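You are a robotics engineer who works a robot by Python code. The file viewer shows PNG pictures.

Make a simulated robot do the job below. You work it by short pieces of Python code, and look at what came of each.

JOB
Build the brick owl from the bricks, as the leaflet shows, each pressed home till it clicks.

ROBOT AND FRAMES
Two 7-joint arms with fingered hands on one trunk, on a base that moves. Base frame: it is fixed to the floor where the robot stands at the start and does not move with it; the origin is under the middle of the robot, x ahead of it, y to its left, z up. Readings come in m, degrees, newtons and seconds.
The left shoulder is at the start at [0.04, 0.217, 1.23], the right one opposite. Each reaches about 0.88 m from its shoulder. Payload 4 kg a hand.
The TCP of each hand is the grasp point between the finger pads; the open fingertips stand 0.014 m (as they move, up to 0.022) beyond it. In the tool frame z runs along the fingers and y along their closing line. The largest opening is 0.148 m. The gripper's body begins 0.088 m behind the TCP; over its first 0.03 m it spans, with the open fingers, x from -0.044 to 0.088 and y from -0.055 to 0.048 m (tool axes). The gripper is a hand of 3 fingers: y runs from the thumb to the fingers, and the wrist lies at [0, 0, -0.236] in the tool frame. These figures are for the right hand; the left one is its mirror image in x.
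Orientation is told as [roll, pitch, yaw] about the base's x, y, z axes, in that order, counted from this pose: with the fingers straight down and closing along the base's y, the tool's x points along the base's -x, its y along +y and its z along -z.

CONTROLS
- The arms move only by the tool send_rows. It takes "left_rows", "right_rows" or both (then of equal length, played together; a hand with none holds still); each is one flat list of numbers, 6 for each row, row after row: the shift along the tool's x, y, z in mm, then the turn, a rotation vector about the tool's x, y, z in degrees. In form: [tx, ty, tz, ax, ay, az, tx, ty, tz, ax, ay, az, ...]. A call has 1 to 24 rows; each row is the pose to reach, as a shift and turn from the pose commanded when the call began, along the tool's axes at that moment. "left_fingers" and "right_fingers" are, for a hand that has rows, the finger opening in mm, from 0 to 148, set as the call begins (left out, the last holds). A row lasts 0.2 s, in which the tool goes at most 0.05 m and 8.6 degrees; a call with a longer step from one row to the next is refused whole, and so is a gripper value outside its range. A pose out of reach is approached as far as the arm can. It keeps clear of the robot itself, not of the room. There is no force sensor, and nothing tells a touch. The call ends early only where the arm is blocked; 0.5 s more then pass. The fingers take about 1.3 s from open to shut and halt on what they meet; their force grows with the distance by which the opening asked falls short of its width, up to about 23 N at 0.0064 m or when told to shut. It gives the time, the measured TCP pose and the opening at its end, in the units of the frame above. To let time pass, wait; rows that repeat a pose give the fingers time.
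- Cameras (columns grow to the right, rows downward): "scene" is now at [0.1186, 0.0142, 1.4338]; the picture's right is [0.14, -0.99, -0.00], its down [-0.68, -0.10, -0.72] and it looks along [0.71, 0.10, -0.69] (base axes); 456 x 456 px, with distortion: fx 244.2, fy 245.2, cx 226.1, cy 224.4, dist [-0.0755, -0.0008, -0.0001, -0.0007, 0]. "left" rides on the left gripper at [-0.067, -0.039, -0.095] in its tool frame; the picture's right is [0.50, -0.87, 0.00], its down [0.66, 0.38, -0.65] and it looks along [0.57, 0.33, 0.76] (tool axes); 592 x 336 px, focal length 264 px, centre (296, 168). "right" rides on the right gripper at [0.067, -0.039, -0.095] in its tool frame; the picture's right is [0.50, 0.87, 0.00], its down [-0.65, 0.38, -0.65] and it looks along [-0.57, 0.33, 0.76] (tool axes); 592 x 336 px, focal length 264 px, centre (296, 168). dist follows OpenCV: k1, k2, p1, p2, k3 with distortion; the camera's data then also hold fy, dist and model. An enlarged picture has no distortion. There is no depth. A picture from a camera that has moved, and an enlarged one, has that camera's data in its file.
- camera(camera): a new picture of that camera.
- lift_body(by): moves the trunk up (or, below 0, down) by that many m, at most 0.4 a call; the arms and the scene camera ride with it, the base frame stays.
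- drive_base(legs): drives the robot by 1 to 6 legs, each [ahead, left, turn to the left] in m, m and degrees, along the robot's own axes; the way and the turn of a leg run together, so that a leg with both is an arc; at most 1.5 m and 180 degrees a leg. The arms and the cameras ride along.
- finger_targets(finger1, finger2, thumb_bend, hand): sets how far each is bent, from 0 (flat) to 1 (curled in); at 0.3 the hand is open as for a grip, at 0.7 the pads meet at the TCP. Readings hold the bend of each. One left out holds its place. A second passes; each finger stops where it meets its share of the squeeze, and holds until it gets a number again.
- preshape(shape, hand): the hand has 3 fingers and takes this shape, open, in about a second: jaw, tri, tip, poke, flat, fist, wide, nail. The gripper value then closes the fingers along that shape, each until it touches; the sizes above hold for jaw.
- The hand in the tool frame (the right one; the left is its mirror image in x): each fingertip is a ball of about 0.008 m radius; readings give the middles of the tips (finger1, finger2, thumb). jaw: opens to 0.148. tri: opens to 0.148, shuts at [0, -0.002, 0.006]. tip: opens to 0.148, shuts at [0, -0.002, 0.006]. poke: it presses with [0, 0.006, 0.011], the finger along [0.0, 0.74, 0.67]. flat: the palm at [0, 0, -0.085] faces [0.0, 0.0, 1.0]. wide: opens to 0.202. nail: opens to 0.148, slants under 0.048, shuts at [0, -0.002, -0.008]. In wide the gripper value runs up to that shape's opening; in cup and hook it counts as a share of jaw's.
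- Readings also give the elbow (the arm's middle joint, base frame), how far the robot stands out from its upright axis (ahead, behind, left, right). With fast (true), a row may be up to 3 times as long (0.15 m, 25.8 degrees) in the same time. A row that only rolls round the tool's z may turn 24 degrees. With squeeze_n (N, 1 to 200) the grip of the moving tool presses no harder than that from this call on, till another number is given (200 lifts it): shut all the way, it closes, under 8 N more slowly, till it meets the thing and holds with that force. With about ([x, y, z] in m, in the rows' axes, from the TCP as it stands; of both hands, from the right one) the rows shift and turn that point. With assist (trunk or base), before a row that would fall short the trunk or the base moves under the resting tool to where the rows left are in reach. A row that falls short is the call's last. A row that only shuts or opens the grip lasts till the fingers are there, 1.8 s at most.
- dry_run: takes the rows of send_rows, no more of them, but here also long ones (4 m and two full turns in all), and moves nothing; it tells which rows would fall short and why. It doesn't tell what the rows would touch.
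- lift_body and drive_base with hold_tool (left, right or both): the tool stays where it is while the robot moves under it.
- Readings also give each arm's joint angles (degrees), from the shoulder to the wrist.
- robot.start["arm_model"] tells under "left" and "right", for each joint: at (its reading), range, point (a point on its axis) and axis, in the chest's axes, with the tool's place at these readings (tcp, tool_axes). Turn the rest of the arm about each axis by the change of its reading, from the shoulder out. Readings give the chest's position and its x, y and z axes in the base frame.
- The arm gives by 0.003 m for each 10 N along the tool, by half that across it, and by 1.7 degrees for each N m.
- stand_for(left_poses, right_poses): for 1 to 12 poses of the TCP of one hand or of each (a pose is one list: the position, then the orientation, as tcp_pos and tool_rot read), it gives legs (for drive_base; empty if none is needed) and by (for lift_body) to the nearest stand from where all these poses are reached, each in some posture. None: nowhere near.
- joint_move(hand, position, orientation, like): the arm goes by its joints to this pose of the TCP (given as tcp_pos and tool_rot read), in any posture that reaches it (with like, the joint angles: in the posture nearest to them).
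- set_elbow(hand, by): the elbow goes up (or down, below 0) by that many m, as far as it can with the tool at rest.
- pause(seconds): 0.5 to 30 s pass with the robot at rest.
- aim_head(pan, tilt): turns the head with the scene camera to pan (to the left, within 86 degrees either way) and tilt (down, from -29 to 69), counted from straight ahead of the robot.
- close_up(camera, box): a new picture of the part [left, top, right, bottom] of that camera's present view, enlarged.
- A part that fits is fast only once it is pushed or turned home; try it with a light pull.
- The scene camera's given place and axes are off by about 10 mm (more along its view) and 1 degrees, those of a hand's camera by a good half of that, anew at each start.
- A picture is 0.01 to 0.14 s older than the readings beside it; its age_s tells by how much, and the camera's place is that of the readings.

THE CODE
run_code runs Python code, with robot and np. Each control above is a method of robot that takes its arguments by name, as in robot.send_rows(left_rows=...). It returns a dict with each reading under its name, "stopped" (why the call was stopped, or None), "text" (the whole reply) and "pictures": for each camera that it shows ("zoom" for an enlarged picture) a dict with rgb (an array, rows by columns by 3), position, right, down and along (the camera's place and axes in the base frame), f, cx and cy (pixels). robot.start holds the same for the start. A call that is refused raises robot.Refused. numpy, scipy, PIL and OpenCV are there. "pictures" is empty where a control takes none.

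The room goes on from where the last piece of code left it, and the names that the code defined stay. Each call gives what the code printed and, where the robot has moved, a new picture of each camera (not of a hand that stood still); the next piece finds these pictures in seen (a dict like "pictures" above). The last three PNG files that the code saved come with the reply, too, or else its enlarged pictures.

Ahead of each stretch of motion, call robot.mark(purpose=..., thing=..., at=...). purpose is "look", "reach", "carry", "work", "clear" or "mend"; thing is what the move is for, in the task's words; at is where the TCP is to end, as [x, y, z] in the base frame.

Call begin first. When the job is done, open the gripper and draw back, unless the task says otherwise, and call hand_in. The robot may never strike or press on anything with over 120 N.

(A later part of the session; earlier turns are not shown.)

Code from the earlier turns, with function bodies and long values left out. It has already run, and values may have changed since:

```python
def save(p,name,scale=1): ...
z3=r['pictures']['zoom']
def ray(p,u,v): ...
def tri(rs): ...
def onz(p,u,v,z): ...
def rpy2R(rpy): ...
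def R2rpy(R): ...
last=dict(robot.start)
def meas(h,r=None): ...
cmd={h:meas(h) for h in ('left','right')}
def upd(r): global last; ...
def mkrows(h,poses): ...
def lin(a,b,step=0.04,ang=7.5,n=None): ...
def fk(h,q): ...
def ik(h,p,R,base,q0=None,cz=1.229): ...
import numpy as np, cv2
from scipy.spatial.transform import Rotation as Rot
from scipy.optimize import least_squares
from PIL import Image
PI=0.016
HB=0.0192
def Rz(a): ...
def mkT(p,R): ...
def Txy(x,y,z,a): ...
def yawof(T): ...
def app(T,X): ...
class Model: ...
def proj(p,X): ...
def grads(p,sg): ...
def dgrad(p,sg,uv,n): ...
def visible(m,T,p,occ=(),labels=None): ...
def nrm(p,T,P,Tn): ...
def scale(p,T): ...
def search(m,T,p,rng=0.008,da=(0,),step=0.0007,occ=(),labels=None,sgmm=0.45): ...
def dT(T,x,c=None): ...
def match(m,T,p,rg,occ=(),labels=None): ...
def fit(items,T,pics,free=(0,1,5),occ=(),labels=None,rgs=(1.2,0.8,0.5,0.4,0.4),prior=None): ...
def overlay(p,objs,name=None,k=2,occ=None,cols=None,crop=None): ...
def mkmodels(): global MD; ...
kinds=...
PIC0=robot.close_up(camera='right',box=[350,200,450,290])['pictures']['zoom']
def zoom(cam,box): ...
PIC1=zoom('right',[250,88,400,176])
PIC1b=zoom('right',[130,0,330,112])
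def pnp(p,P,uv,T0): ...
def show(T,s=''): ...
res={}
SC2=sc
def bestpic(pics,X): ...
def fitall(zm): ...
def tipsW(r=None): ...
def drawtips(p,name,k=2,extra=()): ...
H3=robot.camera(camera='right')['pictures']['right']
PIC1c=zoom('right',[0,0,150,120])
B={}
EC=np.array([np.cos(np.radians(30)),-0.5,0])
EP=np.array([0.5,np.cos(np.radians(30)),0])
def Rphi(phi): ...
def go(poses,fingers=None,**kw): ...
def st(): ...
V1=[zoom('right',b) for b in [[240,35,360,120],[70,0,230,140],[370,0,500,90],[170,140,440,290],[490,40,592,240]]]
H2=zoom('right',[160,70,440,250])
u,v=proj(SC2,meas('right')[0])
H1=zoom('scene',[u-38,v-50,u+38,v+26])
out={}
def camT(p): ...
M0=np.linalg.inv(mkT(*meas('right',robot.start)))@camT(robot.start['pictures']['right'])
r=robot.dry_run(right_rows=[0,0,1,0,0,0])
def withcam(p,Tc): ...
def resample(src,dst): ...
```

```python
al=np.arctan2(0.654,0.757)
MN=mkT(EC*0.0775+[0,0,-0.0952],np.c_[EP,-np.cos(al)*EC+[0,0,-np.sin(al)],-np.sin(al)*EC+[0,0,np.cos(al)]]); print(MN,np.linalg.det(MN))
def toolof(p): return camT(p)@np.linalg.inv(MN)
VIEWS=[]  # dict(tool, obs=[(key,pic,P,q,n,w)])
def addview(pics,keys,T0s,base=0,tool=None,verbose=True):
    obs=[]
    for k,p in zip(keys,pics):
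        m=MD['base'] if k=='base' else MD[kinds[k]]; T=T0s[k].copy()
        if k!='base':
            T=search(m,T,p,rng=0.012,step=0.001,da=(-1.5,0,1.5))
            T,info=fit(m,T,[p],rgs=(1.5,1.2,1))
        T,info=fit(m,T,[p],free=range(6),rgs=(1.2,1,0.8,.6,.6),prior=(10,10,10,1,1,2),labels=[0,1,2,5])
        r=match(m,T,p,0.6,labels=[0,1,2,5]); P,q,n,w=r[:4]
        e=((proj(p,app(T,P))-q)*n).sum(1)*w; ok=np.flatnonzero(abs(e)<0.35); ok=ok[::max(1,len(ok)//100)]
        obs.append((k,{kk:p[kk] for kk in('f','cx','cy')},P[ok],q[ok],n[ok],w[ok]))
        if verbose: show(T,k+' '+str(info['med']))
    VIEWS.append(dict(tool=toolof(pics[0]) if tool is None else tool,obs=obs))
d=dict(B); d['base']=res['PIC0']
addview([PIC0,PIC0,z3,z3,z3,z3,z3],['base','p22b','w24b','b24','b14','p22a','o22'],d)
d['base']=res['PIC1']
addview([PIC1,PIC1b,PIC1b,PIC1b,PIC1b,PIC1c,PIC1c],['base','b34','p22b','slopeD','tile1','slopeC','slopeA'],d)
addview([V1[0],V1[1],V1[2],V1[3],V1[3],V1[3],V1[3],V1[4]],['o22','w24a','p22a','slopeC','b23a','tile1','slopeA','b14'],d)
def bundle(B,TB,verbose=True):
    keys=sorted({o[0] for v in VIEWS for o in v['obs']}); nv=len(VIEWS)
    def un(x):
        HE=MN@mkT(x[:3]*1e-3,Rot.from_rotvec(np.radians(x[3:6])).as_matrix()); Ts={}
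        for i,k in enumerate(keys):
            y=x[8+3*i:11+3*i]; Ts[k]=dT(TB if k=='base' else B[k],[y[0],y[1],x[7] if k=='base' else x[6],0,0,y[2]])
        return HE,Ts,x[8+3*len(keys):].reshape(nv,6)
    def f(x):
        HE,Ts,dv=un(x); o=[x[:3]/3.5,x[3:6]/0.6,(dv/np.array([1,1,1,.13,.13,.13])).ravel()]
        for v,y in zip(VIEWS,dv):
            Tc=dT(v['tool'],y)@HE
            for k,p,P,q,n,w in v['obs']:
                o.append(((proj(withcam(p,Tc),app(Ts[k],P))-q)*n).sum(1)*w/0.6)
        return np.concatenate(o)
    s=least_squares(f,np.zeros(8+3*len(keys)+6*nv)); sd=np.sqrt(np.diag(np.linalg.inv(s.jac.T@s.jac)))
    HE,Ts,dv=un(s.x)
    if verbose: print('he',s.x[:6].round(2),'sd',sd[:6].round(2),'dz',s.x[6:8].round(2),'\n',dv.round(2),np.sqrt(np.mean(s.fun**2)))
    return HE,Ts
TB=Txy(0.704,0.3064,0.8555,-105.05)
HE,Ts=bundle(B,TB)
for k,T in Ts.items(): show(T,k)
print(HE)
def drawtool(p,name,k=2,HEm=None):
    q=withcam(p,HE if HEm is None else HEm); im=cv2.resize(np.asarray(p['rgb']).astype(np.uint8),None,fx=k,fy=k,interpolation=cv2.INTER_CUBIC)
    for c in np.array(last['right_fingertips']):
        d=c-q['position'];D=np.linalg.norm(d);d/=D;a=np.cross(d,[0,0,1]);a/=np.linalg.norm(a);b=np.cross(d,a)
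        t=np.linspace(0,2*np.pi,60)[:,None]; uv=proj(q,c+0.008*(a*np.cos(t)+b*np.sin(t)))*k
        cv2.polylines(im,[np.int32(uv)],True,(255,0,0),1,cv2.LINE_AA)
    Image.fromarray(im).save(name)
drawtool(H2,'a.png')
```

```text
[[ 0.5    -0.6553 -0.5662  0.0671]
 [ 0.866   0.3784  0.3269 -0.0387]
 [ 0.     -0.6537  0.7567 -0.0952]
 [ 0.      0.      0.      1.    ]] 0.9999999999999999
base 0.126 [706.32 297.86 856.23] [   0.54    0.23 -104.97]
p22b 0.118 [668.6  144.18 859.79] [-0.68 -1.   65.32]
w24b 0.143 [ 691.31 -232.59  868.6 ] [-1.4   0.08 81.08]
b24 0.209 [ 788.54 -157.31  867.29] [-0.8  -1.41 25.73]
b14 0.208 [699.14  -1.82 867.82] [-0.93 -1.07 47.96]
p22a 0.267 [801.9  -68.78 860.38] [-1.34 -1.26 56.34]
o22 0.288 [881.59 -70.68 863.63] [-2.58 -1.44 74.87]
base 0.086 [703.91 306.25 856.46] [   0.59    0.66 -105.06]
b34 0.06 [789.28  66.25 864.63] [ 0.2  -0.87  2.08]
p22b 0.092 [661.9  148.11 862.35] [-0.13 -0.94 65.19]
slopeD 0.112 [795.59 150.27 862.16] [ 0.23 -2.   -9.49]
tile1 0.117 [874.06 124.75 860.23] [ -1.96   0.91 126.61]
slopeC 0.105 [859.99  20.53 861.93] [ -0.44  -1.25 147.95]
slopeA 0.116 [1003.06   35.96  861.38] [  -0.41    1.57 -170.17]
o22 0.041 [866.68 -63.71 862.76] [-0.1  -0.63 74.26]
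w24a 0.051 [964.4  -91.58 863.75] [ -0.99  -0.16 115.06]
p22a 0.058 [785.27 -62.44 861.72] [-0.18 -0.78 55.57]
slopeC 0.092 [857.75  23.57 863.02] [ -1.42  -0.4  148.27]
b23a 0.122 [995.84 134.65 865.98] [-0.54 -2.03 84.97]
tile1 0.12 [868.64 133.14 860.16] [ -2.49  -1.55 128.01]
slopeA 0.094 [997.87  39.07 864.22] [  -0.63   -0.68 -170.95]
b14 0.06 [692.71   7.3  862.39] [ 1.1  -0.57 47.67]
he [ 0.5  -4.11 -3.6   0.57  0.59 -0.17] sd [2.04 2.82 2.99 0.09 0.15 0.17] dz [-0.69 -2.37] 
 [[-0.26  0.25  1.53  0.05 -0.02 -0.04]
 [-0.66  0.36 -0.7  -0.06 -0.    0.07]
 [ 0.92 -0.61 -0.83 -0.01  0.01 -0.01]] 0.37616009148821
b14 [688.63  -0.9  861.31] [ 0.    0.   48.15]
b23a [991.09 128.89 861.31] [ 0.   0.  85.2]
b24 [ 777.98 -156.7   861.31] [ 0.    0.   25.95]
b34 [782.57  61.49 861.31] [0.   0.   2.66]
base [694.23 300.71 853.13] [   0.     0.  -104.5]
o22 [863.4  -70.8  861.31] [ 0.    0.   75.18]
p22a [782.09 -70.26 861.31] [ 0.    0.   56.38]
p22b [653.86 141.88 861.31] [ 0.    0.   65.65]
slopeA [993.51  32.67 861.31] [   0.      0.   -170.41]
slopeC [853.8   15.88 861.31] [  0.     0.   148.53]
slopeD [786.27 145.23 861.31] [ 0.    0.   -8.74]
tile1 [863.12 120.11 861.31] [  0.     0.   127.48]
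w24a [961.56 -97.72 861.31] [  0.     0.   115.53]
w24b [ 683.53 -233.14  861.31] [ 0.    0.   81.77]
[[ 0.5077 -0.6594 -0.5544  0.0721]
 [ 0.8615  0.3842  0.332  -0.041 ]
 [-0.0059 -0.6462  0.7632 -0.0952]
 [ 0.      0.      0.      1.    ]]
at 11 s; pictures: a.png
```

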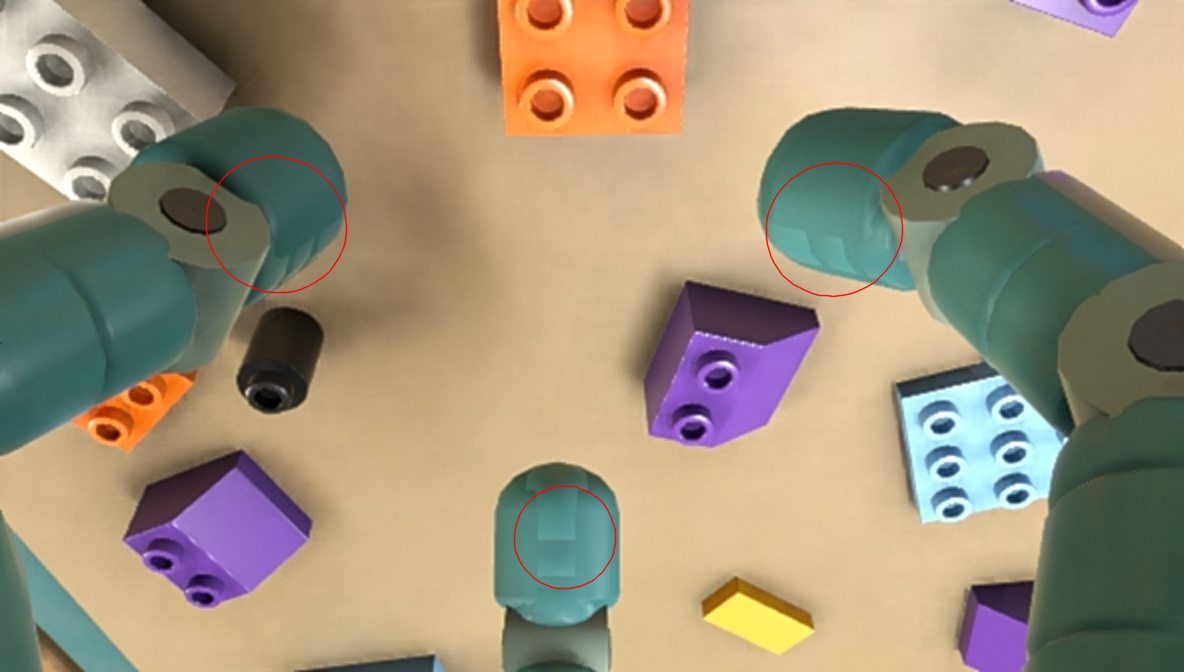

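```python
src2=r'''
def bundle(B,TB,pri=(0,0,0),psd=(3.5,3.5,3.5),verbose=True):
    keys=sorted({o[0] for v in VIEWS for o in v['obs']}); nv=len(VIEWS)
    def un(x):
        HE=MN@mkT(x[:3]*1e-3,Rot.from_rotvec(np.radians(x[3:6])).as_matrix()); Ts={}
        for i,k in enumerate(keys):
            y=x[8+3*i:11+3*i]; Ts[k]=dT(TB if k=='base' else B[k],[y[0],y[1],x[7] if k=='base' else x[6],0,0,y[2]])
        return HE,Ts,x[8+3*len(keys):].reshape(nv,6)
    def f(x):
        HE,Ts,dv=un(x); o=[(x[:3]-pri)/psd,x[3:6]/0.6,(dv/np.array([1,1,1,.13,.13,.13])).ravel()]
        for v,y in zip(VIEWS,dv):
            Tc=dT(v['tool'],y)@HE
            for k,p,P,q,n,w in v['obs']:
                o.append(((proj(withcam(p,Tc),app(Ts[k],P))-q)*n).sum(1)*w/0.6)
        return np.concatenate(o)
    s=least_squares(f,np.zeros(8+3*len(keys)+6*nv)); sd=np.sqrt(np.diag(np.linalg.inv(s.jac.T@s.jac)))
    HE,Ts,dv=un(s.x)
    if verbose: print('he',s.x[:6].round(2),'sd',sd[:6].round(2),'dz',s.x[6:8].round(2),'\n',dv.round(2),np.sqrt(np.mean(s.fun**2)))
    return HE,Ts,[dT(v['tool'],y) for v,y in zip(VIEWS,dv)]
def ring(q,c,r=0.008):
    d=c-q['position'];d/=np.linalg.norm(d);a=np.cross(d,[0,0,1]);a/=np.linalg.norm(a);b=np.cross(d,a)
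    t=np.linspace(0,2*np.pi,60)[:,None]; return proj(q,c+r*(a*np.cos(t)+b*np.sin(t)))
'''
exec(src2)
im=cv2.resize(np.asarray(H1['rgb']),None,fx=4,fy=4,interpolation=cv2.INTER_CUBIC)
for zo,col in [(-5,(255,0,0)),(0,(0,160,0)),(5,(0,0,255))]:
    HE_,Ts_,tl=bundle(B,TB,pri=(1.4,-0.8,zo),psd=(.2,.2,.2),verbose=False)
    ks=['o22','w24a','slopeC','slopeA']; items=[(MD[kinds[k]],Ts_[k]) for k in ks]
    T=search(items[0][0],items[0][1],H1,rng=0.015,step=0.001); D=np.eye(4); D[:3,3]=(T-items[0][1])[:3,3]
    c0=mkT(Ts_['o22'][:3,3],np.eye(3)); it2=[(m,np.linalg.inv(c0)@T_) for m,T_ in items]
    D,info=fit(it2,D@c0,[H1],free=range(6),rgs=(2,1.5,1.2,1,.8),prior=(20,20,20,1,1,1)); D=D@np.linalg.inv(c0)
    q=withcam(H1,np.linalg.inv(D)@camT(H1)); print(zo,info['med'],q['position']-H1['position'],Ts_['o22'][:3,3])
    for c in app(tl[-1],np.array(last['right_fingertips'])):
        cv2.polylines(im,[np.int32(ring(q,c)*4)],True,col,1,cv2.LINE_AA)
Image.fromarray(im[800:1700,250:1350]).save('a.png')
drawtool(H2,'b.png',HEm=HE_)
```

```text
-5 0.201 [-0.0059 -0.0043 -0.02  ] [ 0.8635 -0.0689  0.8645]
0 0.254 [-0.0139 -0.0022 -0.0194] [ 0.8652 -0.0658  0.8607]
5 0.261 [-0.0136  0.0054 -0.0191] [ 0.8668 -0.0626  0.857 ]
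at 11 s; pictures: a.png, b.png
```

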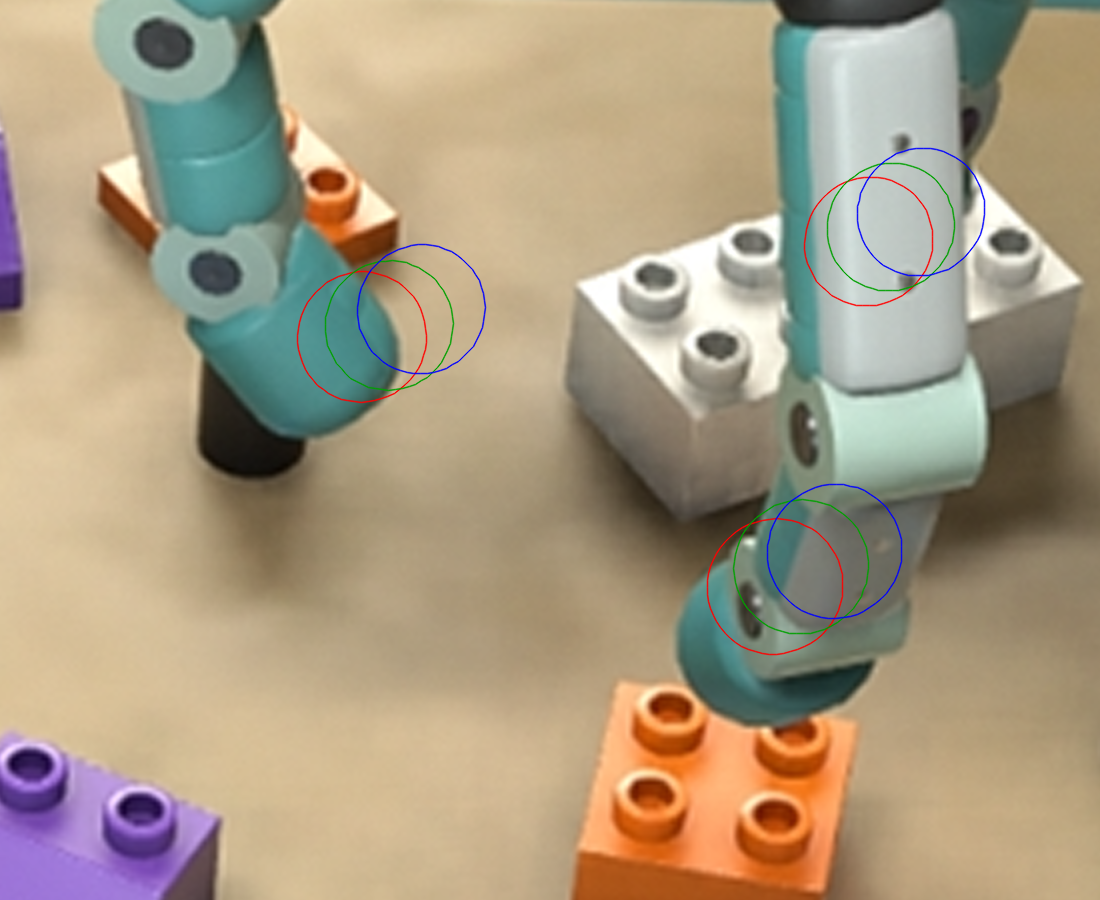

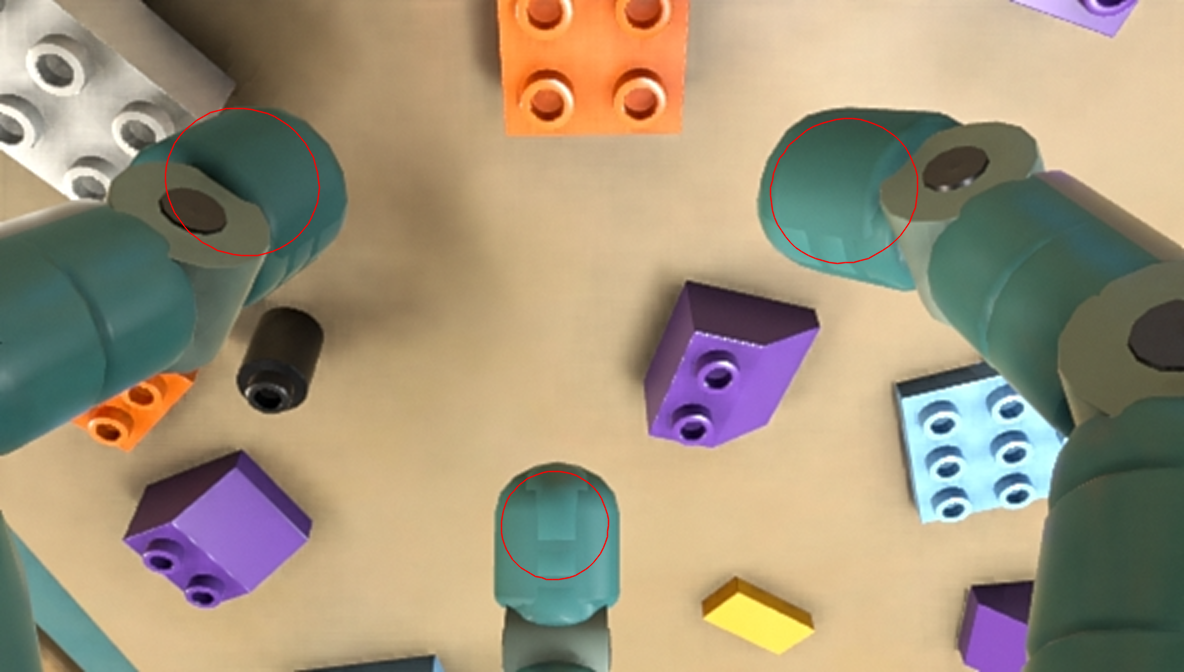

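```python
HE,Ts,tl=bundle(B,TB,pri=(1.2,-0.8,-5.5),psd=(.3,.3,.3))
r=upd(robot.finger_targets(finger2=0.15,hand='right')); st(); print(last['right_fingertips'])
u,v=proj(SC2,meas('right')[0]); H1b=zoom('scene',[u-48,v-55,u+38,v+31]); save(H1b,'a.png',2)
```

```text
he [ 1.18 -0.85 -5.54  0.58  0.61 -0.19] sd [0.3  0.3  0.3  0.09 0.12 0.13] dz [2.92 1.21] 
 [[-0.7   0.24  1.55  0.06 -0.01 -0.03]
 [-0.63  0.28 -0.72 -0.05 -0.01  0.07]
 [ 1.33 -0.52 -0.83 -0.    0.01 -0.01]] 0.3757137111469667
tcp [870.8 -54.3 949.4] err [-2.1  0.8  2.4] roterr [-0.21  0.22 -0.32] rot [0.0, 0.3, 43.5] w 0.0524 bend [0.53, 0.25, 0.53]
 tips r [37.6 88.9 39.2] z [6.3 1.5 5.3] q [83.3, 59.6, -87.8, 87.0, -126.1, 104.5, 70.9] t 12.4
[[0.0325, 0.019, 0.0063], [-0.0775, 0.0436, 0.0015], [0.0, -0.0392, 0.0053]]
at 12 s; pictures: scene, right, a.png
```

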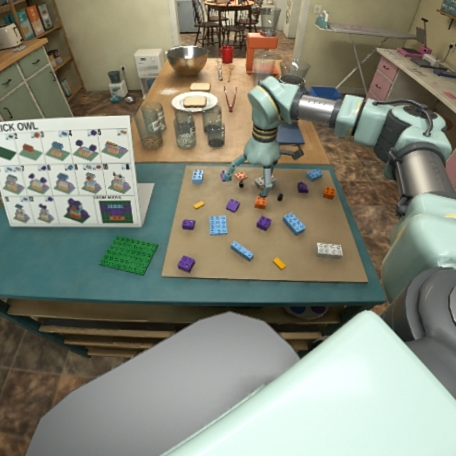

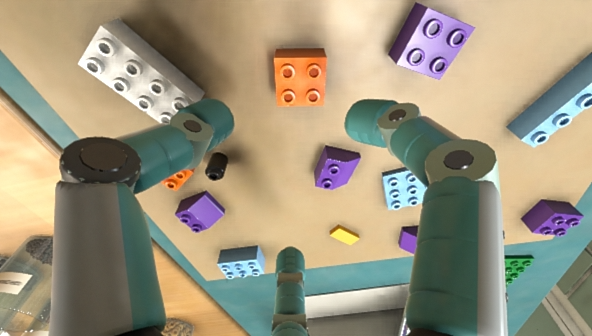

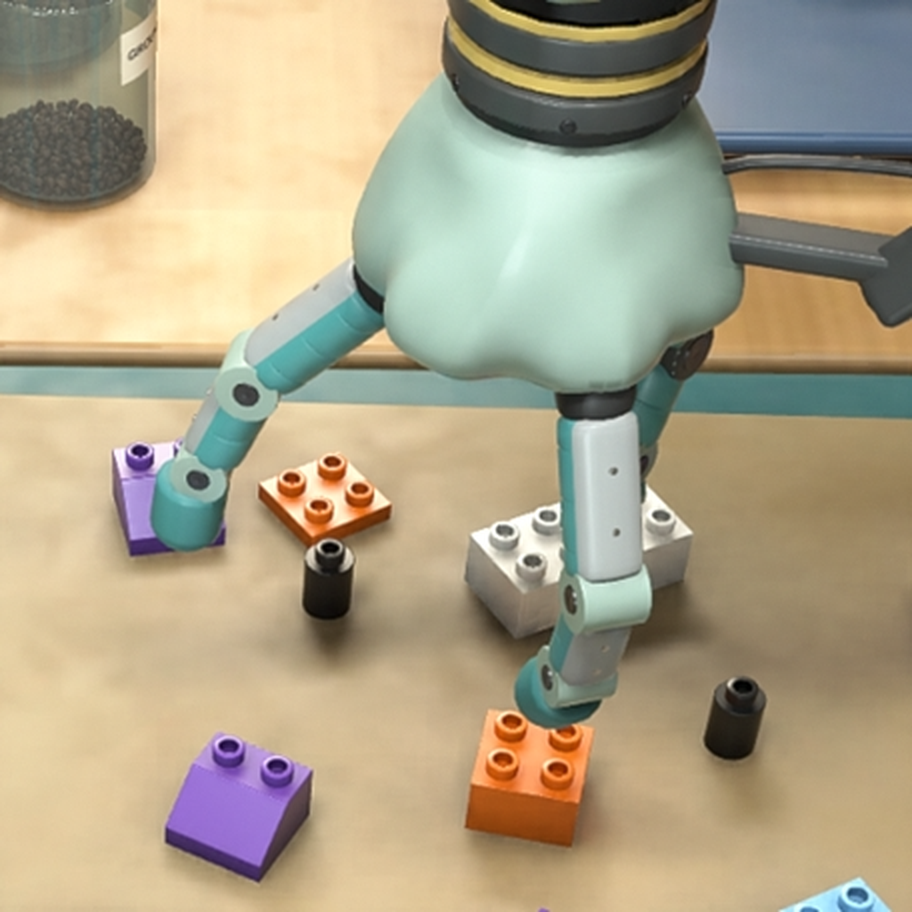

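```python
src3=r'''
def CT(): return mkT(*cmd['right'])
def fullcam(): 
    return withcam(dict(f=264.,cx=296.,cy=168.),CT()@HE)
def caps():
    T=CT();o=[]
    for t in np.array(last['right_fingertips']):
        u=np.r_[t[:2],0];r=np.linalg.norm(u);u/=r; s=np.radians(np.clip(48-0.45*(r*1000-8),0,48))
        a=t+u*0.002+[0,0,-0.001]; b=a+0.024*(u*np.sin(s)+[0,0,-np.cos(s)]); c=np.r_[b[:2],0]+u*0.012+[0,0,b[2]-0.03]
        o+=[(app(T,a),app(T,b),0.0125),(app(T,b),app(T,c),0.013),(app(T,c),app(T,u*0.04+[0,0,-0.09]),0.014)]
    return o
def zbox(W,margin=8,cam='right'):
    uv=proj(fullcam(),W); lo=np.maximum(uv.min(0)-margin,0); hi=np.minimum(uv.max(0)+margin,[592,336])
    c=(lo+hi)/2; w=max(hi[0]-lo[0],(hi[1]-lo[1])*592/336,100); w=min(w,592); h=w*336/592
    c=np.clip(c,[w/2,h/2],[592-w/2,336-h/2])
    return [c[0]-w/2,c[1]-h/2,c[0]+w/2,c[1]+h/2]
def hz(box):
    p=robot.close_up(camera='right',box=[float(b) for b in box])['pictures']['zoom']; rep=toolof(p)
    p=withcam(p,CT()@HE); p['rep']=rep; p['caps']=caps(); p['cmd']=CT(); return p
def corners(m,T): return app(T,[(x*m.a,y*m.b,z) for x in(-1,1) for y in(-1,1) for z in(0,m.h+0.004)])
def look(m,T,margin=14): return hz(zbox(corners(m,T),margin))
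def locate(k,T=None,rng=0.007,da=(-2,0,2),name='a.png',free=(0,1,2,5)):
    m=MD[kinds[k]]; T=B[k] if T is None else T; p=look(m,T,18)
    if kinds[k]=='round': free=(0,1,2); da=(0,)
    if rng: T=search(m,T,p,rng=rng,step=0.0007,da=da)
    T,info=fit(m,T,[p],free=free,rgs=(1.5,1.2,1,0.8,0.6,.5,.4),prior=(10,10,4,1,1,5))
    show(T,k); print('  ',info)
    if name: overlay(p,[(m,T)],name,k=2)
    return T,p
def intool(T):
    X=np.linalg.inv(CT())@T; G=np.c_[EC,EP,[0,0,1]]; t=G.T@X[:3,3]*1000; up=G.T@X[:3,2]
    ax=G.T@X[:3,0]
    print('  in hand: c %.2f p %.2f z %.2f | lean c %.2f p %.2f | x-axis %.2f'%(*t,np.degrees(up[0]),np.degrees(up[1]),np.degrees(np.arctan2(ax[1],ax[0]))))
    return X
'''
exec(src3)
for k in B:
    B[k]=Ts[k].copy() if k in Ts else dT(B[k],[-3,1,2.9,0,0,0.9])
T,p=locate('o22'); B['o22']=T
phi=yawof(T)-180; R=Rphi(phi)
tgt=T[:3,3]-R@EC*0.0145+[0,0,0.021]
robot.mark(purpose='reach',thing='orange 2x2 brick',at=[float(x) for x in tgt])
mid=(tgt+[0,0,0.025],R)
go(lin(cmd['right'],mid,step=0.025)+lin(mid,(tgt,R),step=0.01)); st()
T2,p=locate('o22',rng=0.003); intool(T2); show(p['rep'],'rep')
```

```text
o22 [863.54 -67.17 863.6 ] [ 0.    0.   75.03]
   {'n': 397, 'N': 399, 'med': 0.068, 'inl': 0.84, 'sd': array([0.04, 0.09, 0.25, 0.13])}
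tcp [866.  -53.2 886.2] err [-1.3 -0.   1.6] roterr [ 0.07  0.21 -0.13] rot [0.2, 0.1, 44.9] w 0.0522 bend [0.53, 0.15, 0.53]
 tips r [38.9 99.8 39.2] z [ 5.6 -2.3  5.3] q [75.1, 58.5, -86.7, 86.0, -126.1, 95.8, 73.8] t 13.9
o22 [863.   -66.99 864.32] [ 0.    0.   74.94]
   {'n': 389, 'N': 397, 'med': 0.087, 'inl': 0.73, 'sd': array([0.03, 0.08, 0.15, 0.13])}
  in hand: c 14.47 p 0.56 z 20.28 | lean c 0.00 p 0.00 | x-axis -179.91
rep [865.4  -54.06 885.17] [-179.98   -0.1  -134.96]
at 14 s; pictures: scene, right, a.png
```

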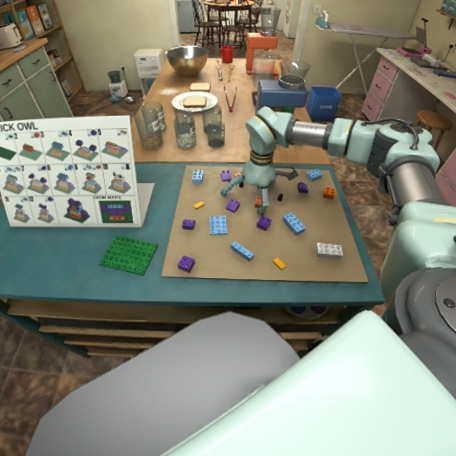

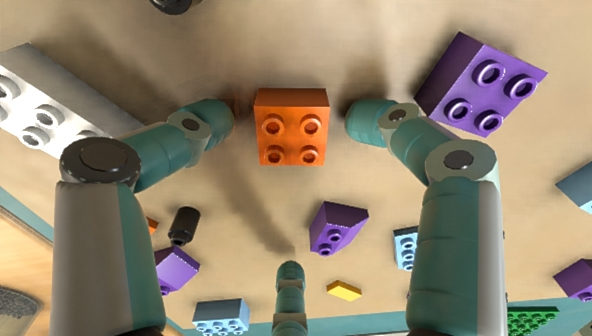

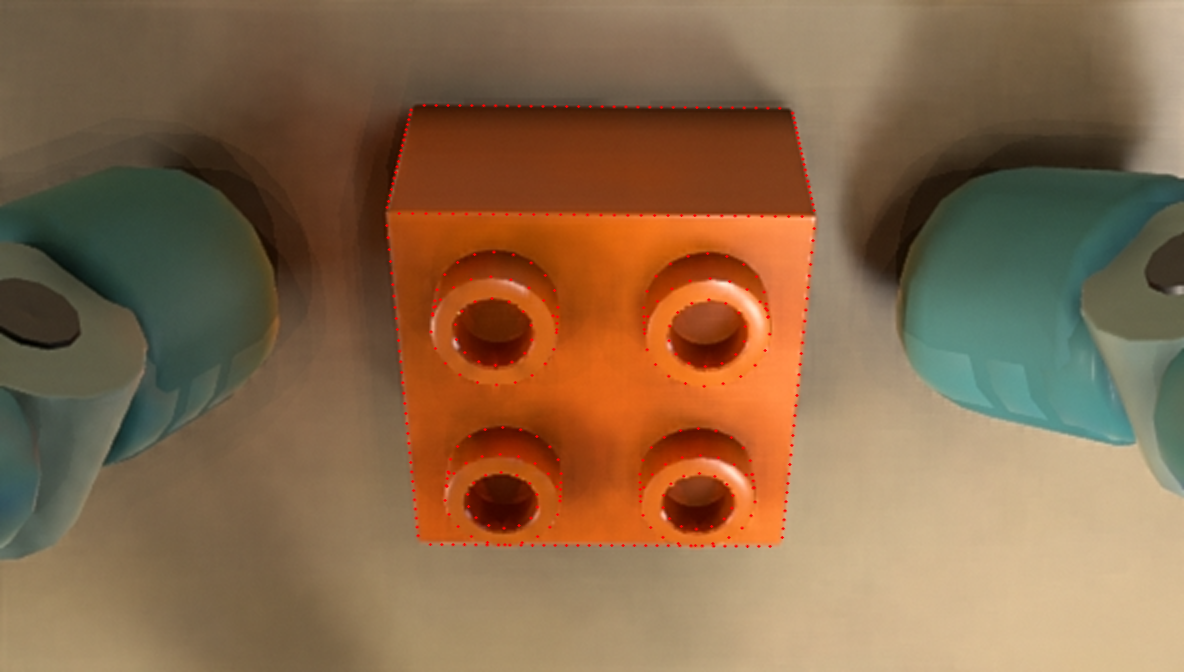

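```python
def rel(d,n=None,step=0.004,**kw):
    p,R=cmd['right']; return go(lin((p,R),(p+np.array(d,float)*1e-3,R),step=step,n=n),**kw)
z0=intool(T2)[2,3]; dn=0
for d in (3,2.5,2.5):
    rel([0,0,-d]); dn+=d; st(); T3,p=locate('o22',T=T2,rng=0.003); X=intool(T3)
    lag=dn-(z0-X[2,3])*1000; print('lag',lag)
    if lag>0.7: break
```

```text
in hand: c 14.47 p 0.56 z 20.28 | lean c 0.00 p 0.00 | x-axis -179.91
tcp [864.8 -53.2 884.7] err [-2.5 -0.   3.1] roterr [ 0.07  0.07 -0.13] rot [0.1, 0.0, 44.9] w 0.0528 bend [0.53, 0.15, 0.53]
 tips r [38.9 99.8 39.2] z [ 5.6 -2.3  5.3] q [74.8, 58.5, -86.6, 85.9, -126.1, 95.5, 73.9] t 14.4
o22 [863.06 -66.76 863.06] [ 0.    0.   74.93]
   {'n': 391, 'N': 397, 'med': 0.078, 'inl': 0.75, 'sd': array([0.03, 0.08, 0.14, 0.13])}
  in hand: c 14.23 p 0.57 z 18.55 | lean c 0.00 p 0.00 | x-axis -179.90
lag 1.2634208869314296
at 14 s; pictures: scene, a.png
```

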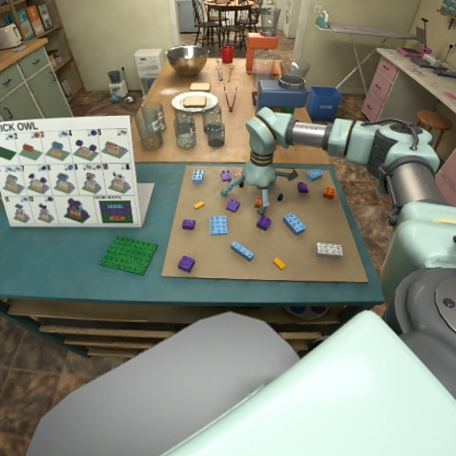

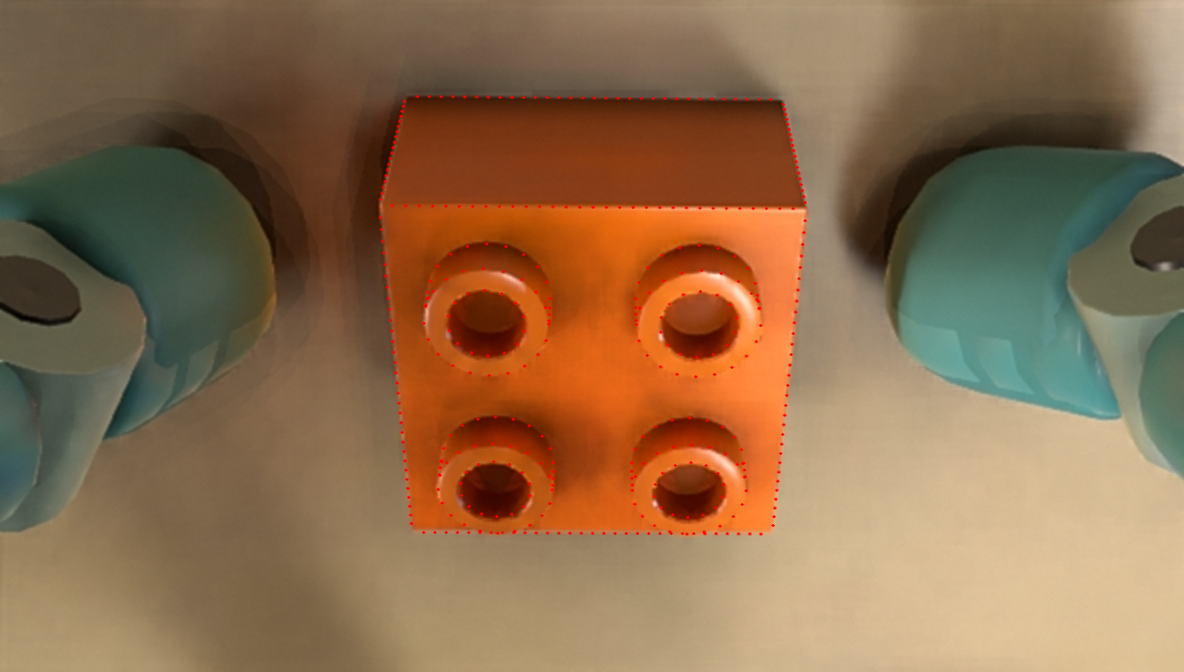

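```python
T3,p=locate('o22',T=T2,rng=0.003,name=None); X=intool(T3); print(p['age_s']); show(p['rep'])
lag=dn-(z0-X[2,3])*1000
if lag<0.7:
    p0,R=cmd['right']; go([(p0+[0,0,-0.003],R)]*2); dn+=3; st(); T3,p=locate('o22',T=T2,rng=0.003); X=intool(T3); print('lag',dn-(z0-X[2,3])*1000)
```

```text
o22 [863.06 -66.76 863.06] [ 0.    0.   74.92]
   {'n': 392, 'N': 397, 'med': 0.081, 'inl': 0.74, 'sd': array([0.03, 0.08, 0.14, 0.13])}
  in hand: c 14.23 p 0.56 z 18.54 | lean c 0.00 p 0.00 | x-axis -179.89
0.04
 [865.   -54.87 884.12] [ 179.9    -0.12 -135.01]
at 14 s; pictures: 068_zoom.png
```

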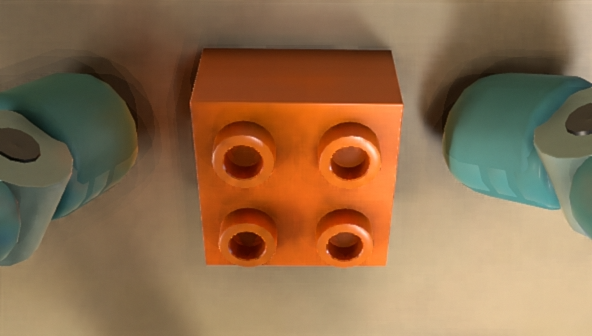

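```python
p0,R=cmd['right']; go([(p0+[0,0,-0.002],R)]*2); dn+=2; st(); T3,p=locate('o22',T=T2,rng=0.003,name=None); X=intool(T3); print('lag',dn-(z0-X[2,3])*1000)
u,v=proj(SC2,meas('right')[0]); H1b=zoom('scene',[u-38,v-45,u+38,v+31]); save(H1b,'a.png',2)
```

```text
tcp [865.1 -53.4 884.2] err [-2.2 -0.2  4.6] roterr [ 0.07  0.21 -0.13] rot [0.2, 0.1, 44.9] w 0.053 bend [0.53, 0.15, 0.53]
 tips r [39.  99.8 39.2] z [ 5.3 -2.3  5.3] q [74.8, 58.3, -86.6, 85.4, -126.0, 95.5, 73.5] t 14.9
o22 [862.75 -66.59 861.46] [ 0.    0.   75.06]
   {'n': 389, 'N': 397, 'med': 0.081, 'inl': 0.73, 'sd': array([0.03, 0.08, 0.14, 0.13])}
  in hand: c 14.15 p 0.91 z 18.14 | lean c 0.00 p 0.00 | x-axis 179.97
lag 2.855846317988515
at 15 s; pictures: scene, a.png
```

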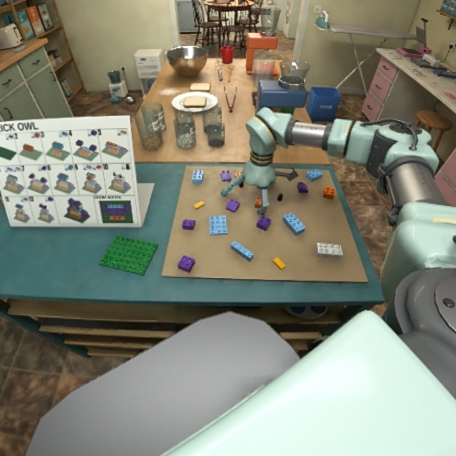

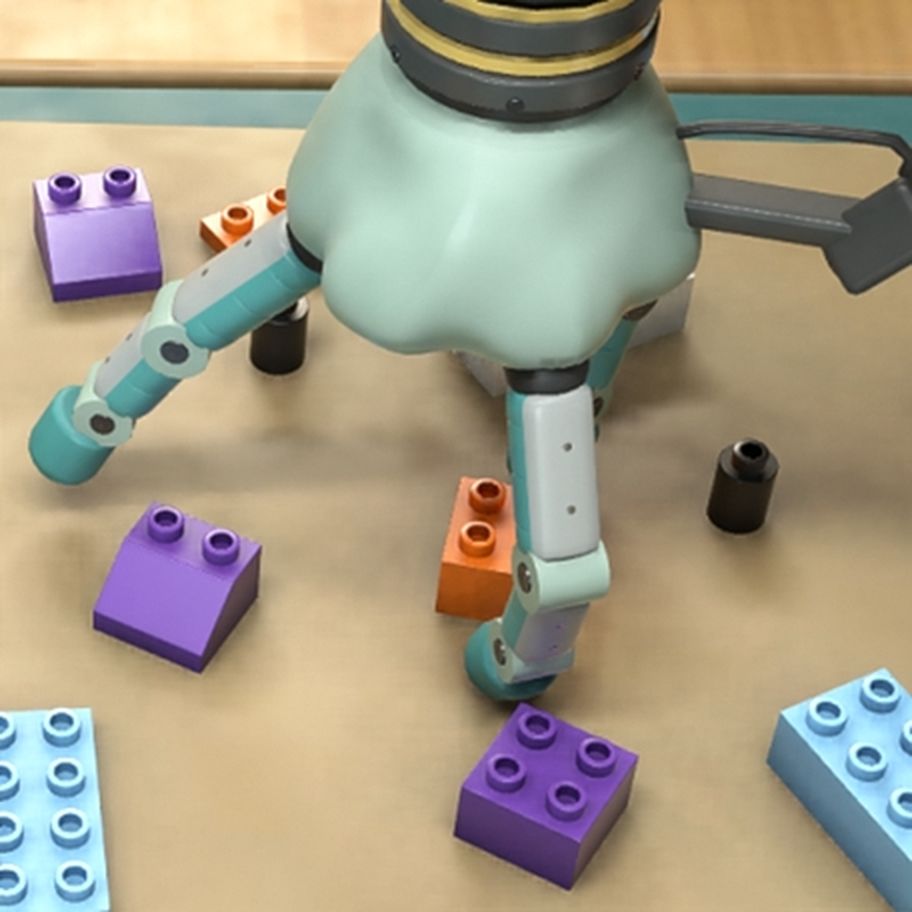

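```python
p0,R=cmd['right']; go([(p0+[0,0,0.0074],R)]*2)
T3,p=locate('o22',T=T2,rng=0.003,name=None); X=intool(T3)
r=upd(robot.finger_targets(finger1=0.64,thumb_bend=0.64,hand='right')); st(); print(last['right_fingertips'])
T4,p=locate('o22',T=T3,rng=0.005,free=range(6)); X=intool(T4)
```

```text
o22 [863.14 -66.19 864.17] [ 0.    0.   74.95]
   {'n': 392, 'N': 397, 'med': 0.087, 'inl': 0.75, 'sd': array([0.03, 0.08, 0.15, 0.13])}
  in hand: c 13.66 p 0.63 z 22.84 | lean c 0.00 p 0.00 | x-axis -179.92
tcp [864.9 -53.5 889.6] err [-2.4 -0.3  2.6] roterr [ 0.    0.14 -0.13] rot [0.1, 0.1, 44.9] w 0.0238 bend [0.62, 0.15, 0.64]
 tips r [22.8 99.8 21.3] z [ 7.1 -2.3  6.7] q [75.5, 58.6, -86.7, 86.1, -126.2, 96.3, 73.6] t 17.1
[[0.0187, 0.0131, 0.0071], [-0.0864, 0.05, -0.0023], [-0.0001, -0.0213, 0.0067]]
o22 [863.18 -66.59 863.53] [-0.38 -0.16 73.46]
   {'n': 316, 'N': 322, 'med': 0.082, 'inl': 0.74, 'sd': array([0.12, 0.11, 0.19, 0.21, 0.33, 0.22])}
  in hand: c 14.03 p 0.50 z 23.47 | lean c 0.15 p 0.38 | x-axis -178.43
at 17 s; pictures: scene, right, a.png
```

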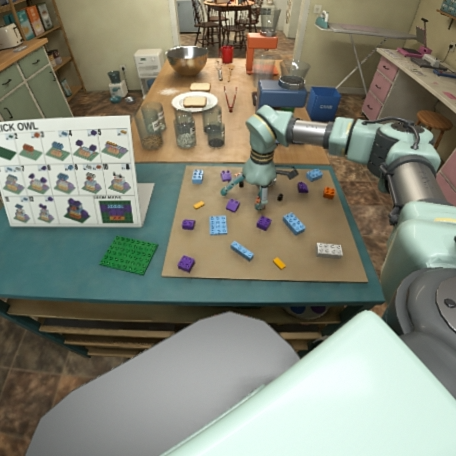

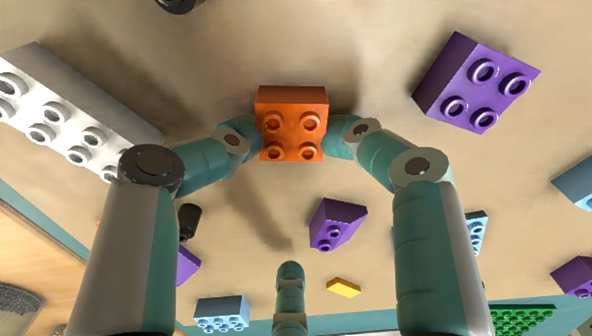

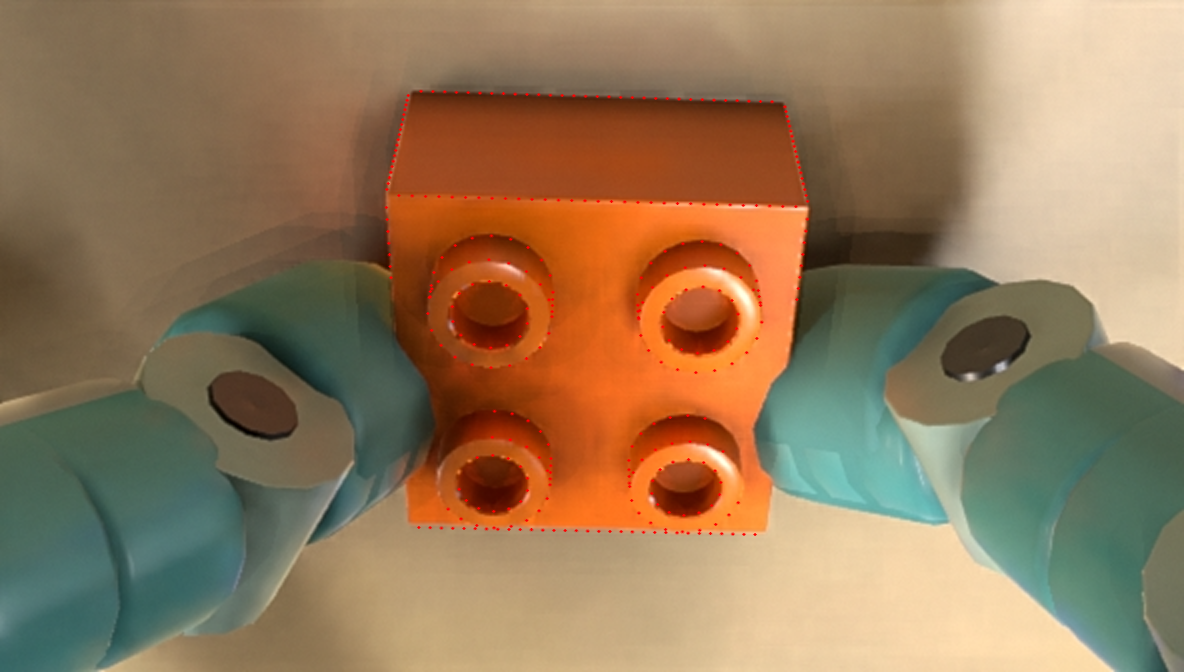

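```python
TB=Ts['base'].copy(); TB[2,3]-=0.001; HBASE=0.0058
def slot(c,r,lev,a=0): return TB@Txy((c-3.5)*PI,(r-2.5)*PI,HBASE+lev*HB,a)
XH=X.copy()
goal=slot(2.5,1.5,0)
robot.mark(purpose='carry',thing='orange 2x2 brick',at=[float(x) for x in goal[:3,3]+[0,0.014,0.023]])
p0,R=cmd['right']; go([(p0+[0,0,z],R) for z in(0.004,0.012,0.025,0.045)]); st()
T4,p=locate('o22',T=CT()@XH,rng=0.002,free=range(6)); X=intool(T4)
```

```text
tcp [867.9 -54.4 933.3] err [ 0.6 -1.2  1.3] roterr [ 0.07  0.07 -0.13] rot [0.1, 0.0, 44.9] w 0.021 bend [0.62, 0.15, 0.64]
 tips r [22.2 99.8 19.5] z [ 6.2 -2.3  6.5] q [81.0, 59.7, -87.0, 88.0, -126.4, 102.4, 71.3] t 19.0
o22 [863.86 -66.16 908.64] [-3.07 -0.13 77.99]
   {'n': 296, 'N': 303, 'med': 0.086, 'inl': 0.74, 'sd': array([0.12, 0.11, 0.18, 0.19, 0.31, 0.22])}
  in hand: c 13.45 p -0.06 z 23.36 | lean c 0.29 p 3.06 | x-axis 177.04
at 19 s; pictures: scene, right, a.png
```

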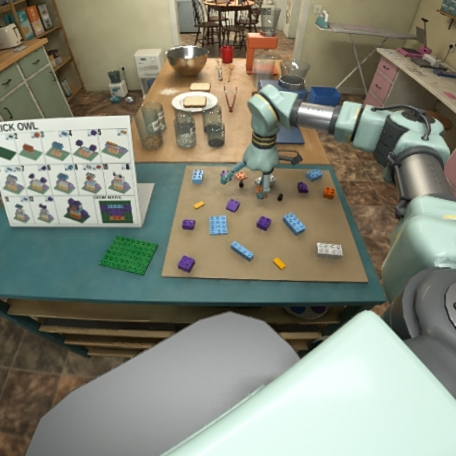

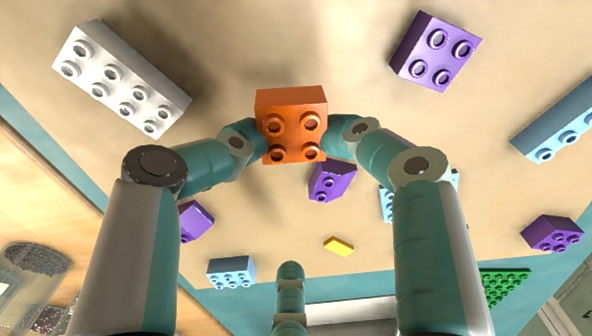

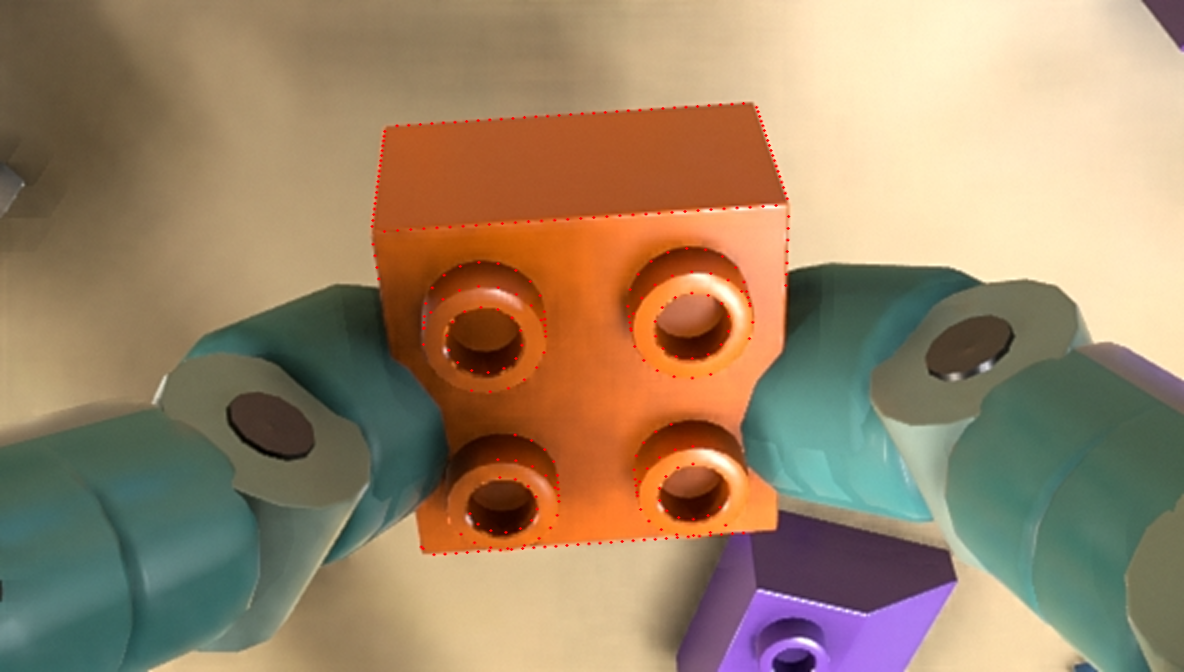

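```python
src4=r'''
def toolfor(goal,XH):
    T=goal@np.linalg.inv(XH); return (T[:3,3],T[:3,:3])
def up(T,h): T=T.copy(); T[2,3]+=h*1e-3; return T
def bestsym(goal,XH,phi,syms):
    c=[]
    for a in syms:
        g=goal@Txy(0,0,0,a); e=toolfor(g,XH)[1]@EC; c.append((abs((np.degrees(np.arctan2(e[1],e[0]))-phi+180)%360-180),a,g))
    return min(c,key=lambda t:t[0])[2]
def smooth(way,step=0.04,ang=7.5,slow=0.012):
    # way: list of poses; rounded polyline, eased at both ends
    P=np.array([w[0] for w in way]); 
    rv=[np.zeros(3)]; 
    dense=[way[0]]
    for a,b in zip(way[:-1],way[1:]): dense+=lin(a,b,step=0.002,ang=0.4)
    Pd=np.array([d[0] for d in dense]); n=len(Pd); k=min(9,n//4)
    if k>1:
        ext=np.vstack([2*Pd[0]-Pd[k:0:-1],Pd,2*Pd[-1]-Pd[-2:-k-2:-1]]); Pd=np.stack([np.convolve(ext[:,i],np.ones(2*k+1)/(2*k+1),'valid') for i in range(3)],1)
    dl=np.linalg.norm(np.diff(Pd,axis=0),axis=1); da=np.array([np.degrees(Rot.from_matrix(a[1].T@b[1]).magnitude()) for a,b in zip(dense[:-1],dense[1:])])
    s=np.r_[0,np.cumsum(dl)]; e=np.minimum(s,s[-1]-s)[1:]; v=np.minimum(step,slow+0.55*e)
    t=np.r_[0,np.cumsum(np.maximum(dl/v,da/ang))]; N=int(np.ceil(t[-1]*1.04)); out=[]
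    for x in np.linspace(0,t[-1],N+1)[1:]:
        f=np.interp(x,t,np.arange(n)); i=min(int(f),n-2); u=f-i
        out.append((Pd[i]*(1-u)+Pd[i+1]*u,dense[i][1]@Rot.from_rotvec(u*Rot.from_matrix(dense[i][1].T@dense[i+1][1]).as_rotvec()).as_matrix()))
    out[-1]=(np.array(way[-1][0],float),way[-1][1]); return out
PLACED=[]
def assembly(): return [(MD['base'],np.eye(4))]+[(MD[kinds[k]],T) for k,T in PLACED]
def seeplate(TB,held=None,rng=0,name='b.png',labels=[0,1,2,5],verbose=True):
    occ=[held] if held else []
    W=corners(MD['base'],TB); c=TB[:3,3]; ps=[]
    for sx in(-1,1):
        for sy in(-1,1):
            ps.append(hz(zbox(app(TB,[(x*sx*0.064,y*sy*0.048,0.006) for x in(0,1) for y in(0,1)]),4)))
    if rng:
        pw=hz(zbox(W,10)); TB=search(MD['base'],TB,pw,rng=rng,step=0.0007,da=(-1.5,0,1.5),occ=occ+[(m,TB@T) for m,T in assembly()[1:]])
    T,info=fit(assembly(),TB,ps,free=range(6),occ=occ,labels=labels,rgs=((1.5,1.2) if rng else ())+(1,0.8,0.6,.5,.4),prior=(10,10,10,2,2,5))
    if verbose: show(T,'plate'); print('  ',info)
    if name:
        pw=hz(zbox(W,4)); overlay(pw,[(m,T@To) for m,To in assembly()]+occ,name,k=2.4,cols=[(255,0,0)]*len(assembly())+[(0,0,255)])
    return T
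def relerr(T,goal):
    E=np.linalg.inv(goal)@T; print('  brick vs slot: mm',(E[:3,3]*1000).round(2),'deg',Rot.from_matrix(E[:3,:3]).as_rotvec(degrees=True).round(2)); return E
'''
exec(src4)
XH=X.copy()
goal=bestsym(slot(2.5,1.5,0),XH,-105,(0,90,180,270))
a=cmd['right']; b=toolfor(up(goal,45),XH); c=toolfor(up(goal,14),XH)
go(smooth([a,b,c])); st()
T4,p=locate('o22',T=CT()@XH,rng=0.002,free=range(6)); XH=intool(T4)
TB=seeplate(TB,(MD['b22'],T4),rng=0.006)
goal=bestsym(slot(2.5,1.5,0),XH,-105,(0,90,180,270)); relerr(T4,goal)
```

```text
tcp [685.9 335.9 899.9] err [-2.   1.8  1.1] roterr [0.13 0.15 0.28] rot [2.7, 1.8, 42.9] w 0.0208 bend [0.62, 0.15, 0.64]
 tips r [22.2 99.8 19.5] z [ 6.2 -2.3  6.5] q [77.3, 6.6, -85.4, 69.8, -133.7, 106.1, 106.1] t 22.5
o22 [682.72 320.98 876.41] [-0.33 -0.04 75.67]
   {'n': 307, 'N': 307, 'med': 0.066, 'inl': 0.89, 'sd': array([0.1 , 0.1 , 0.15, 0.18, 0.28, 0.21])}
  in hand: c 13.96 p -0.22 z 22.45 | lean c 0.35 p 3.39 | x-axis 176.90
plate [695.21 301.81 856.3 ] [   0.15   -0.1  -104.8 ]
   {'n': 520, 'N': 533, 'med': 0.044, 'inl': 0.89, 'sd': array([0.03, 0.03, 0.08, 0.07, 0.13, 0.05])}
  brick vs slot: mm [-0.69  0.93 14.38] deg [-0.19 -0.13  0.47]
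at 22 s; pictures: scene, right, a.png, b.png
```

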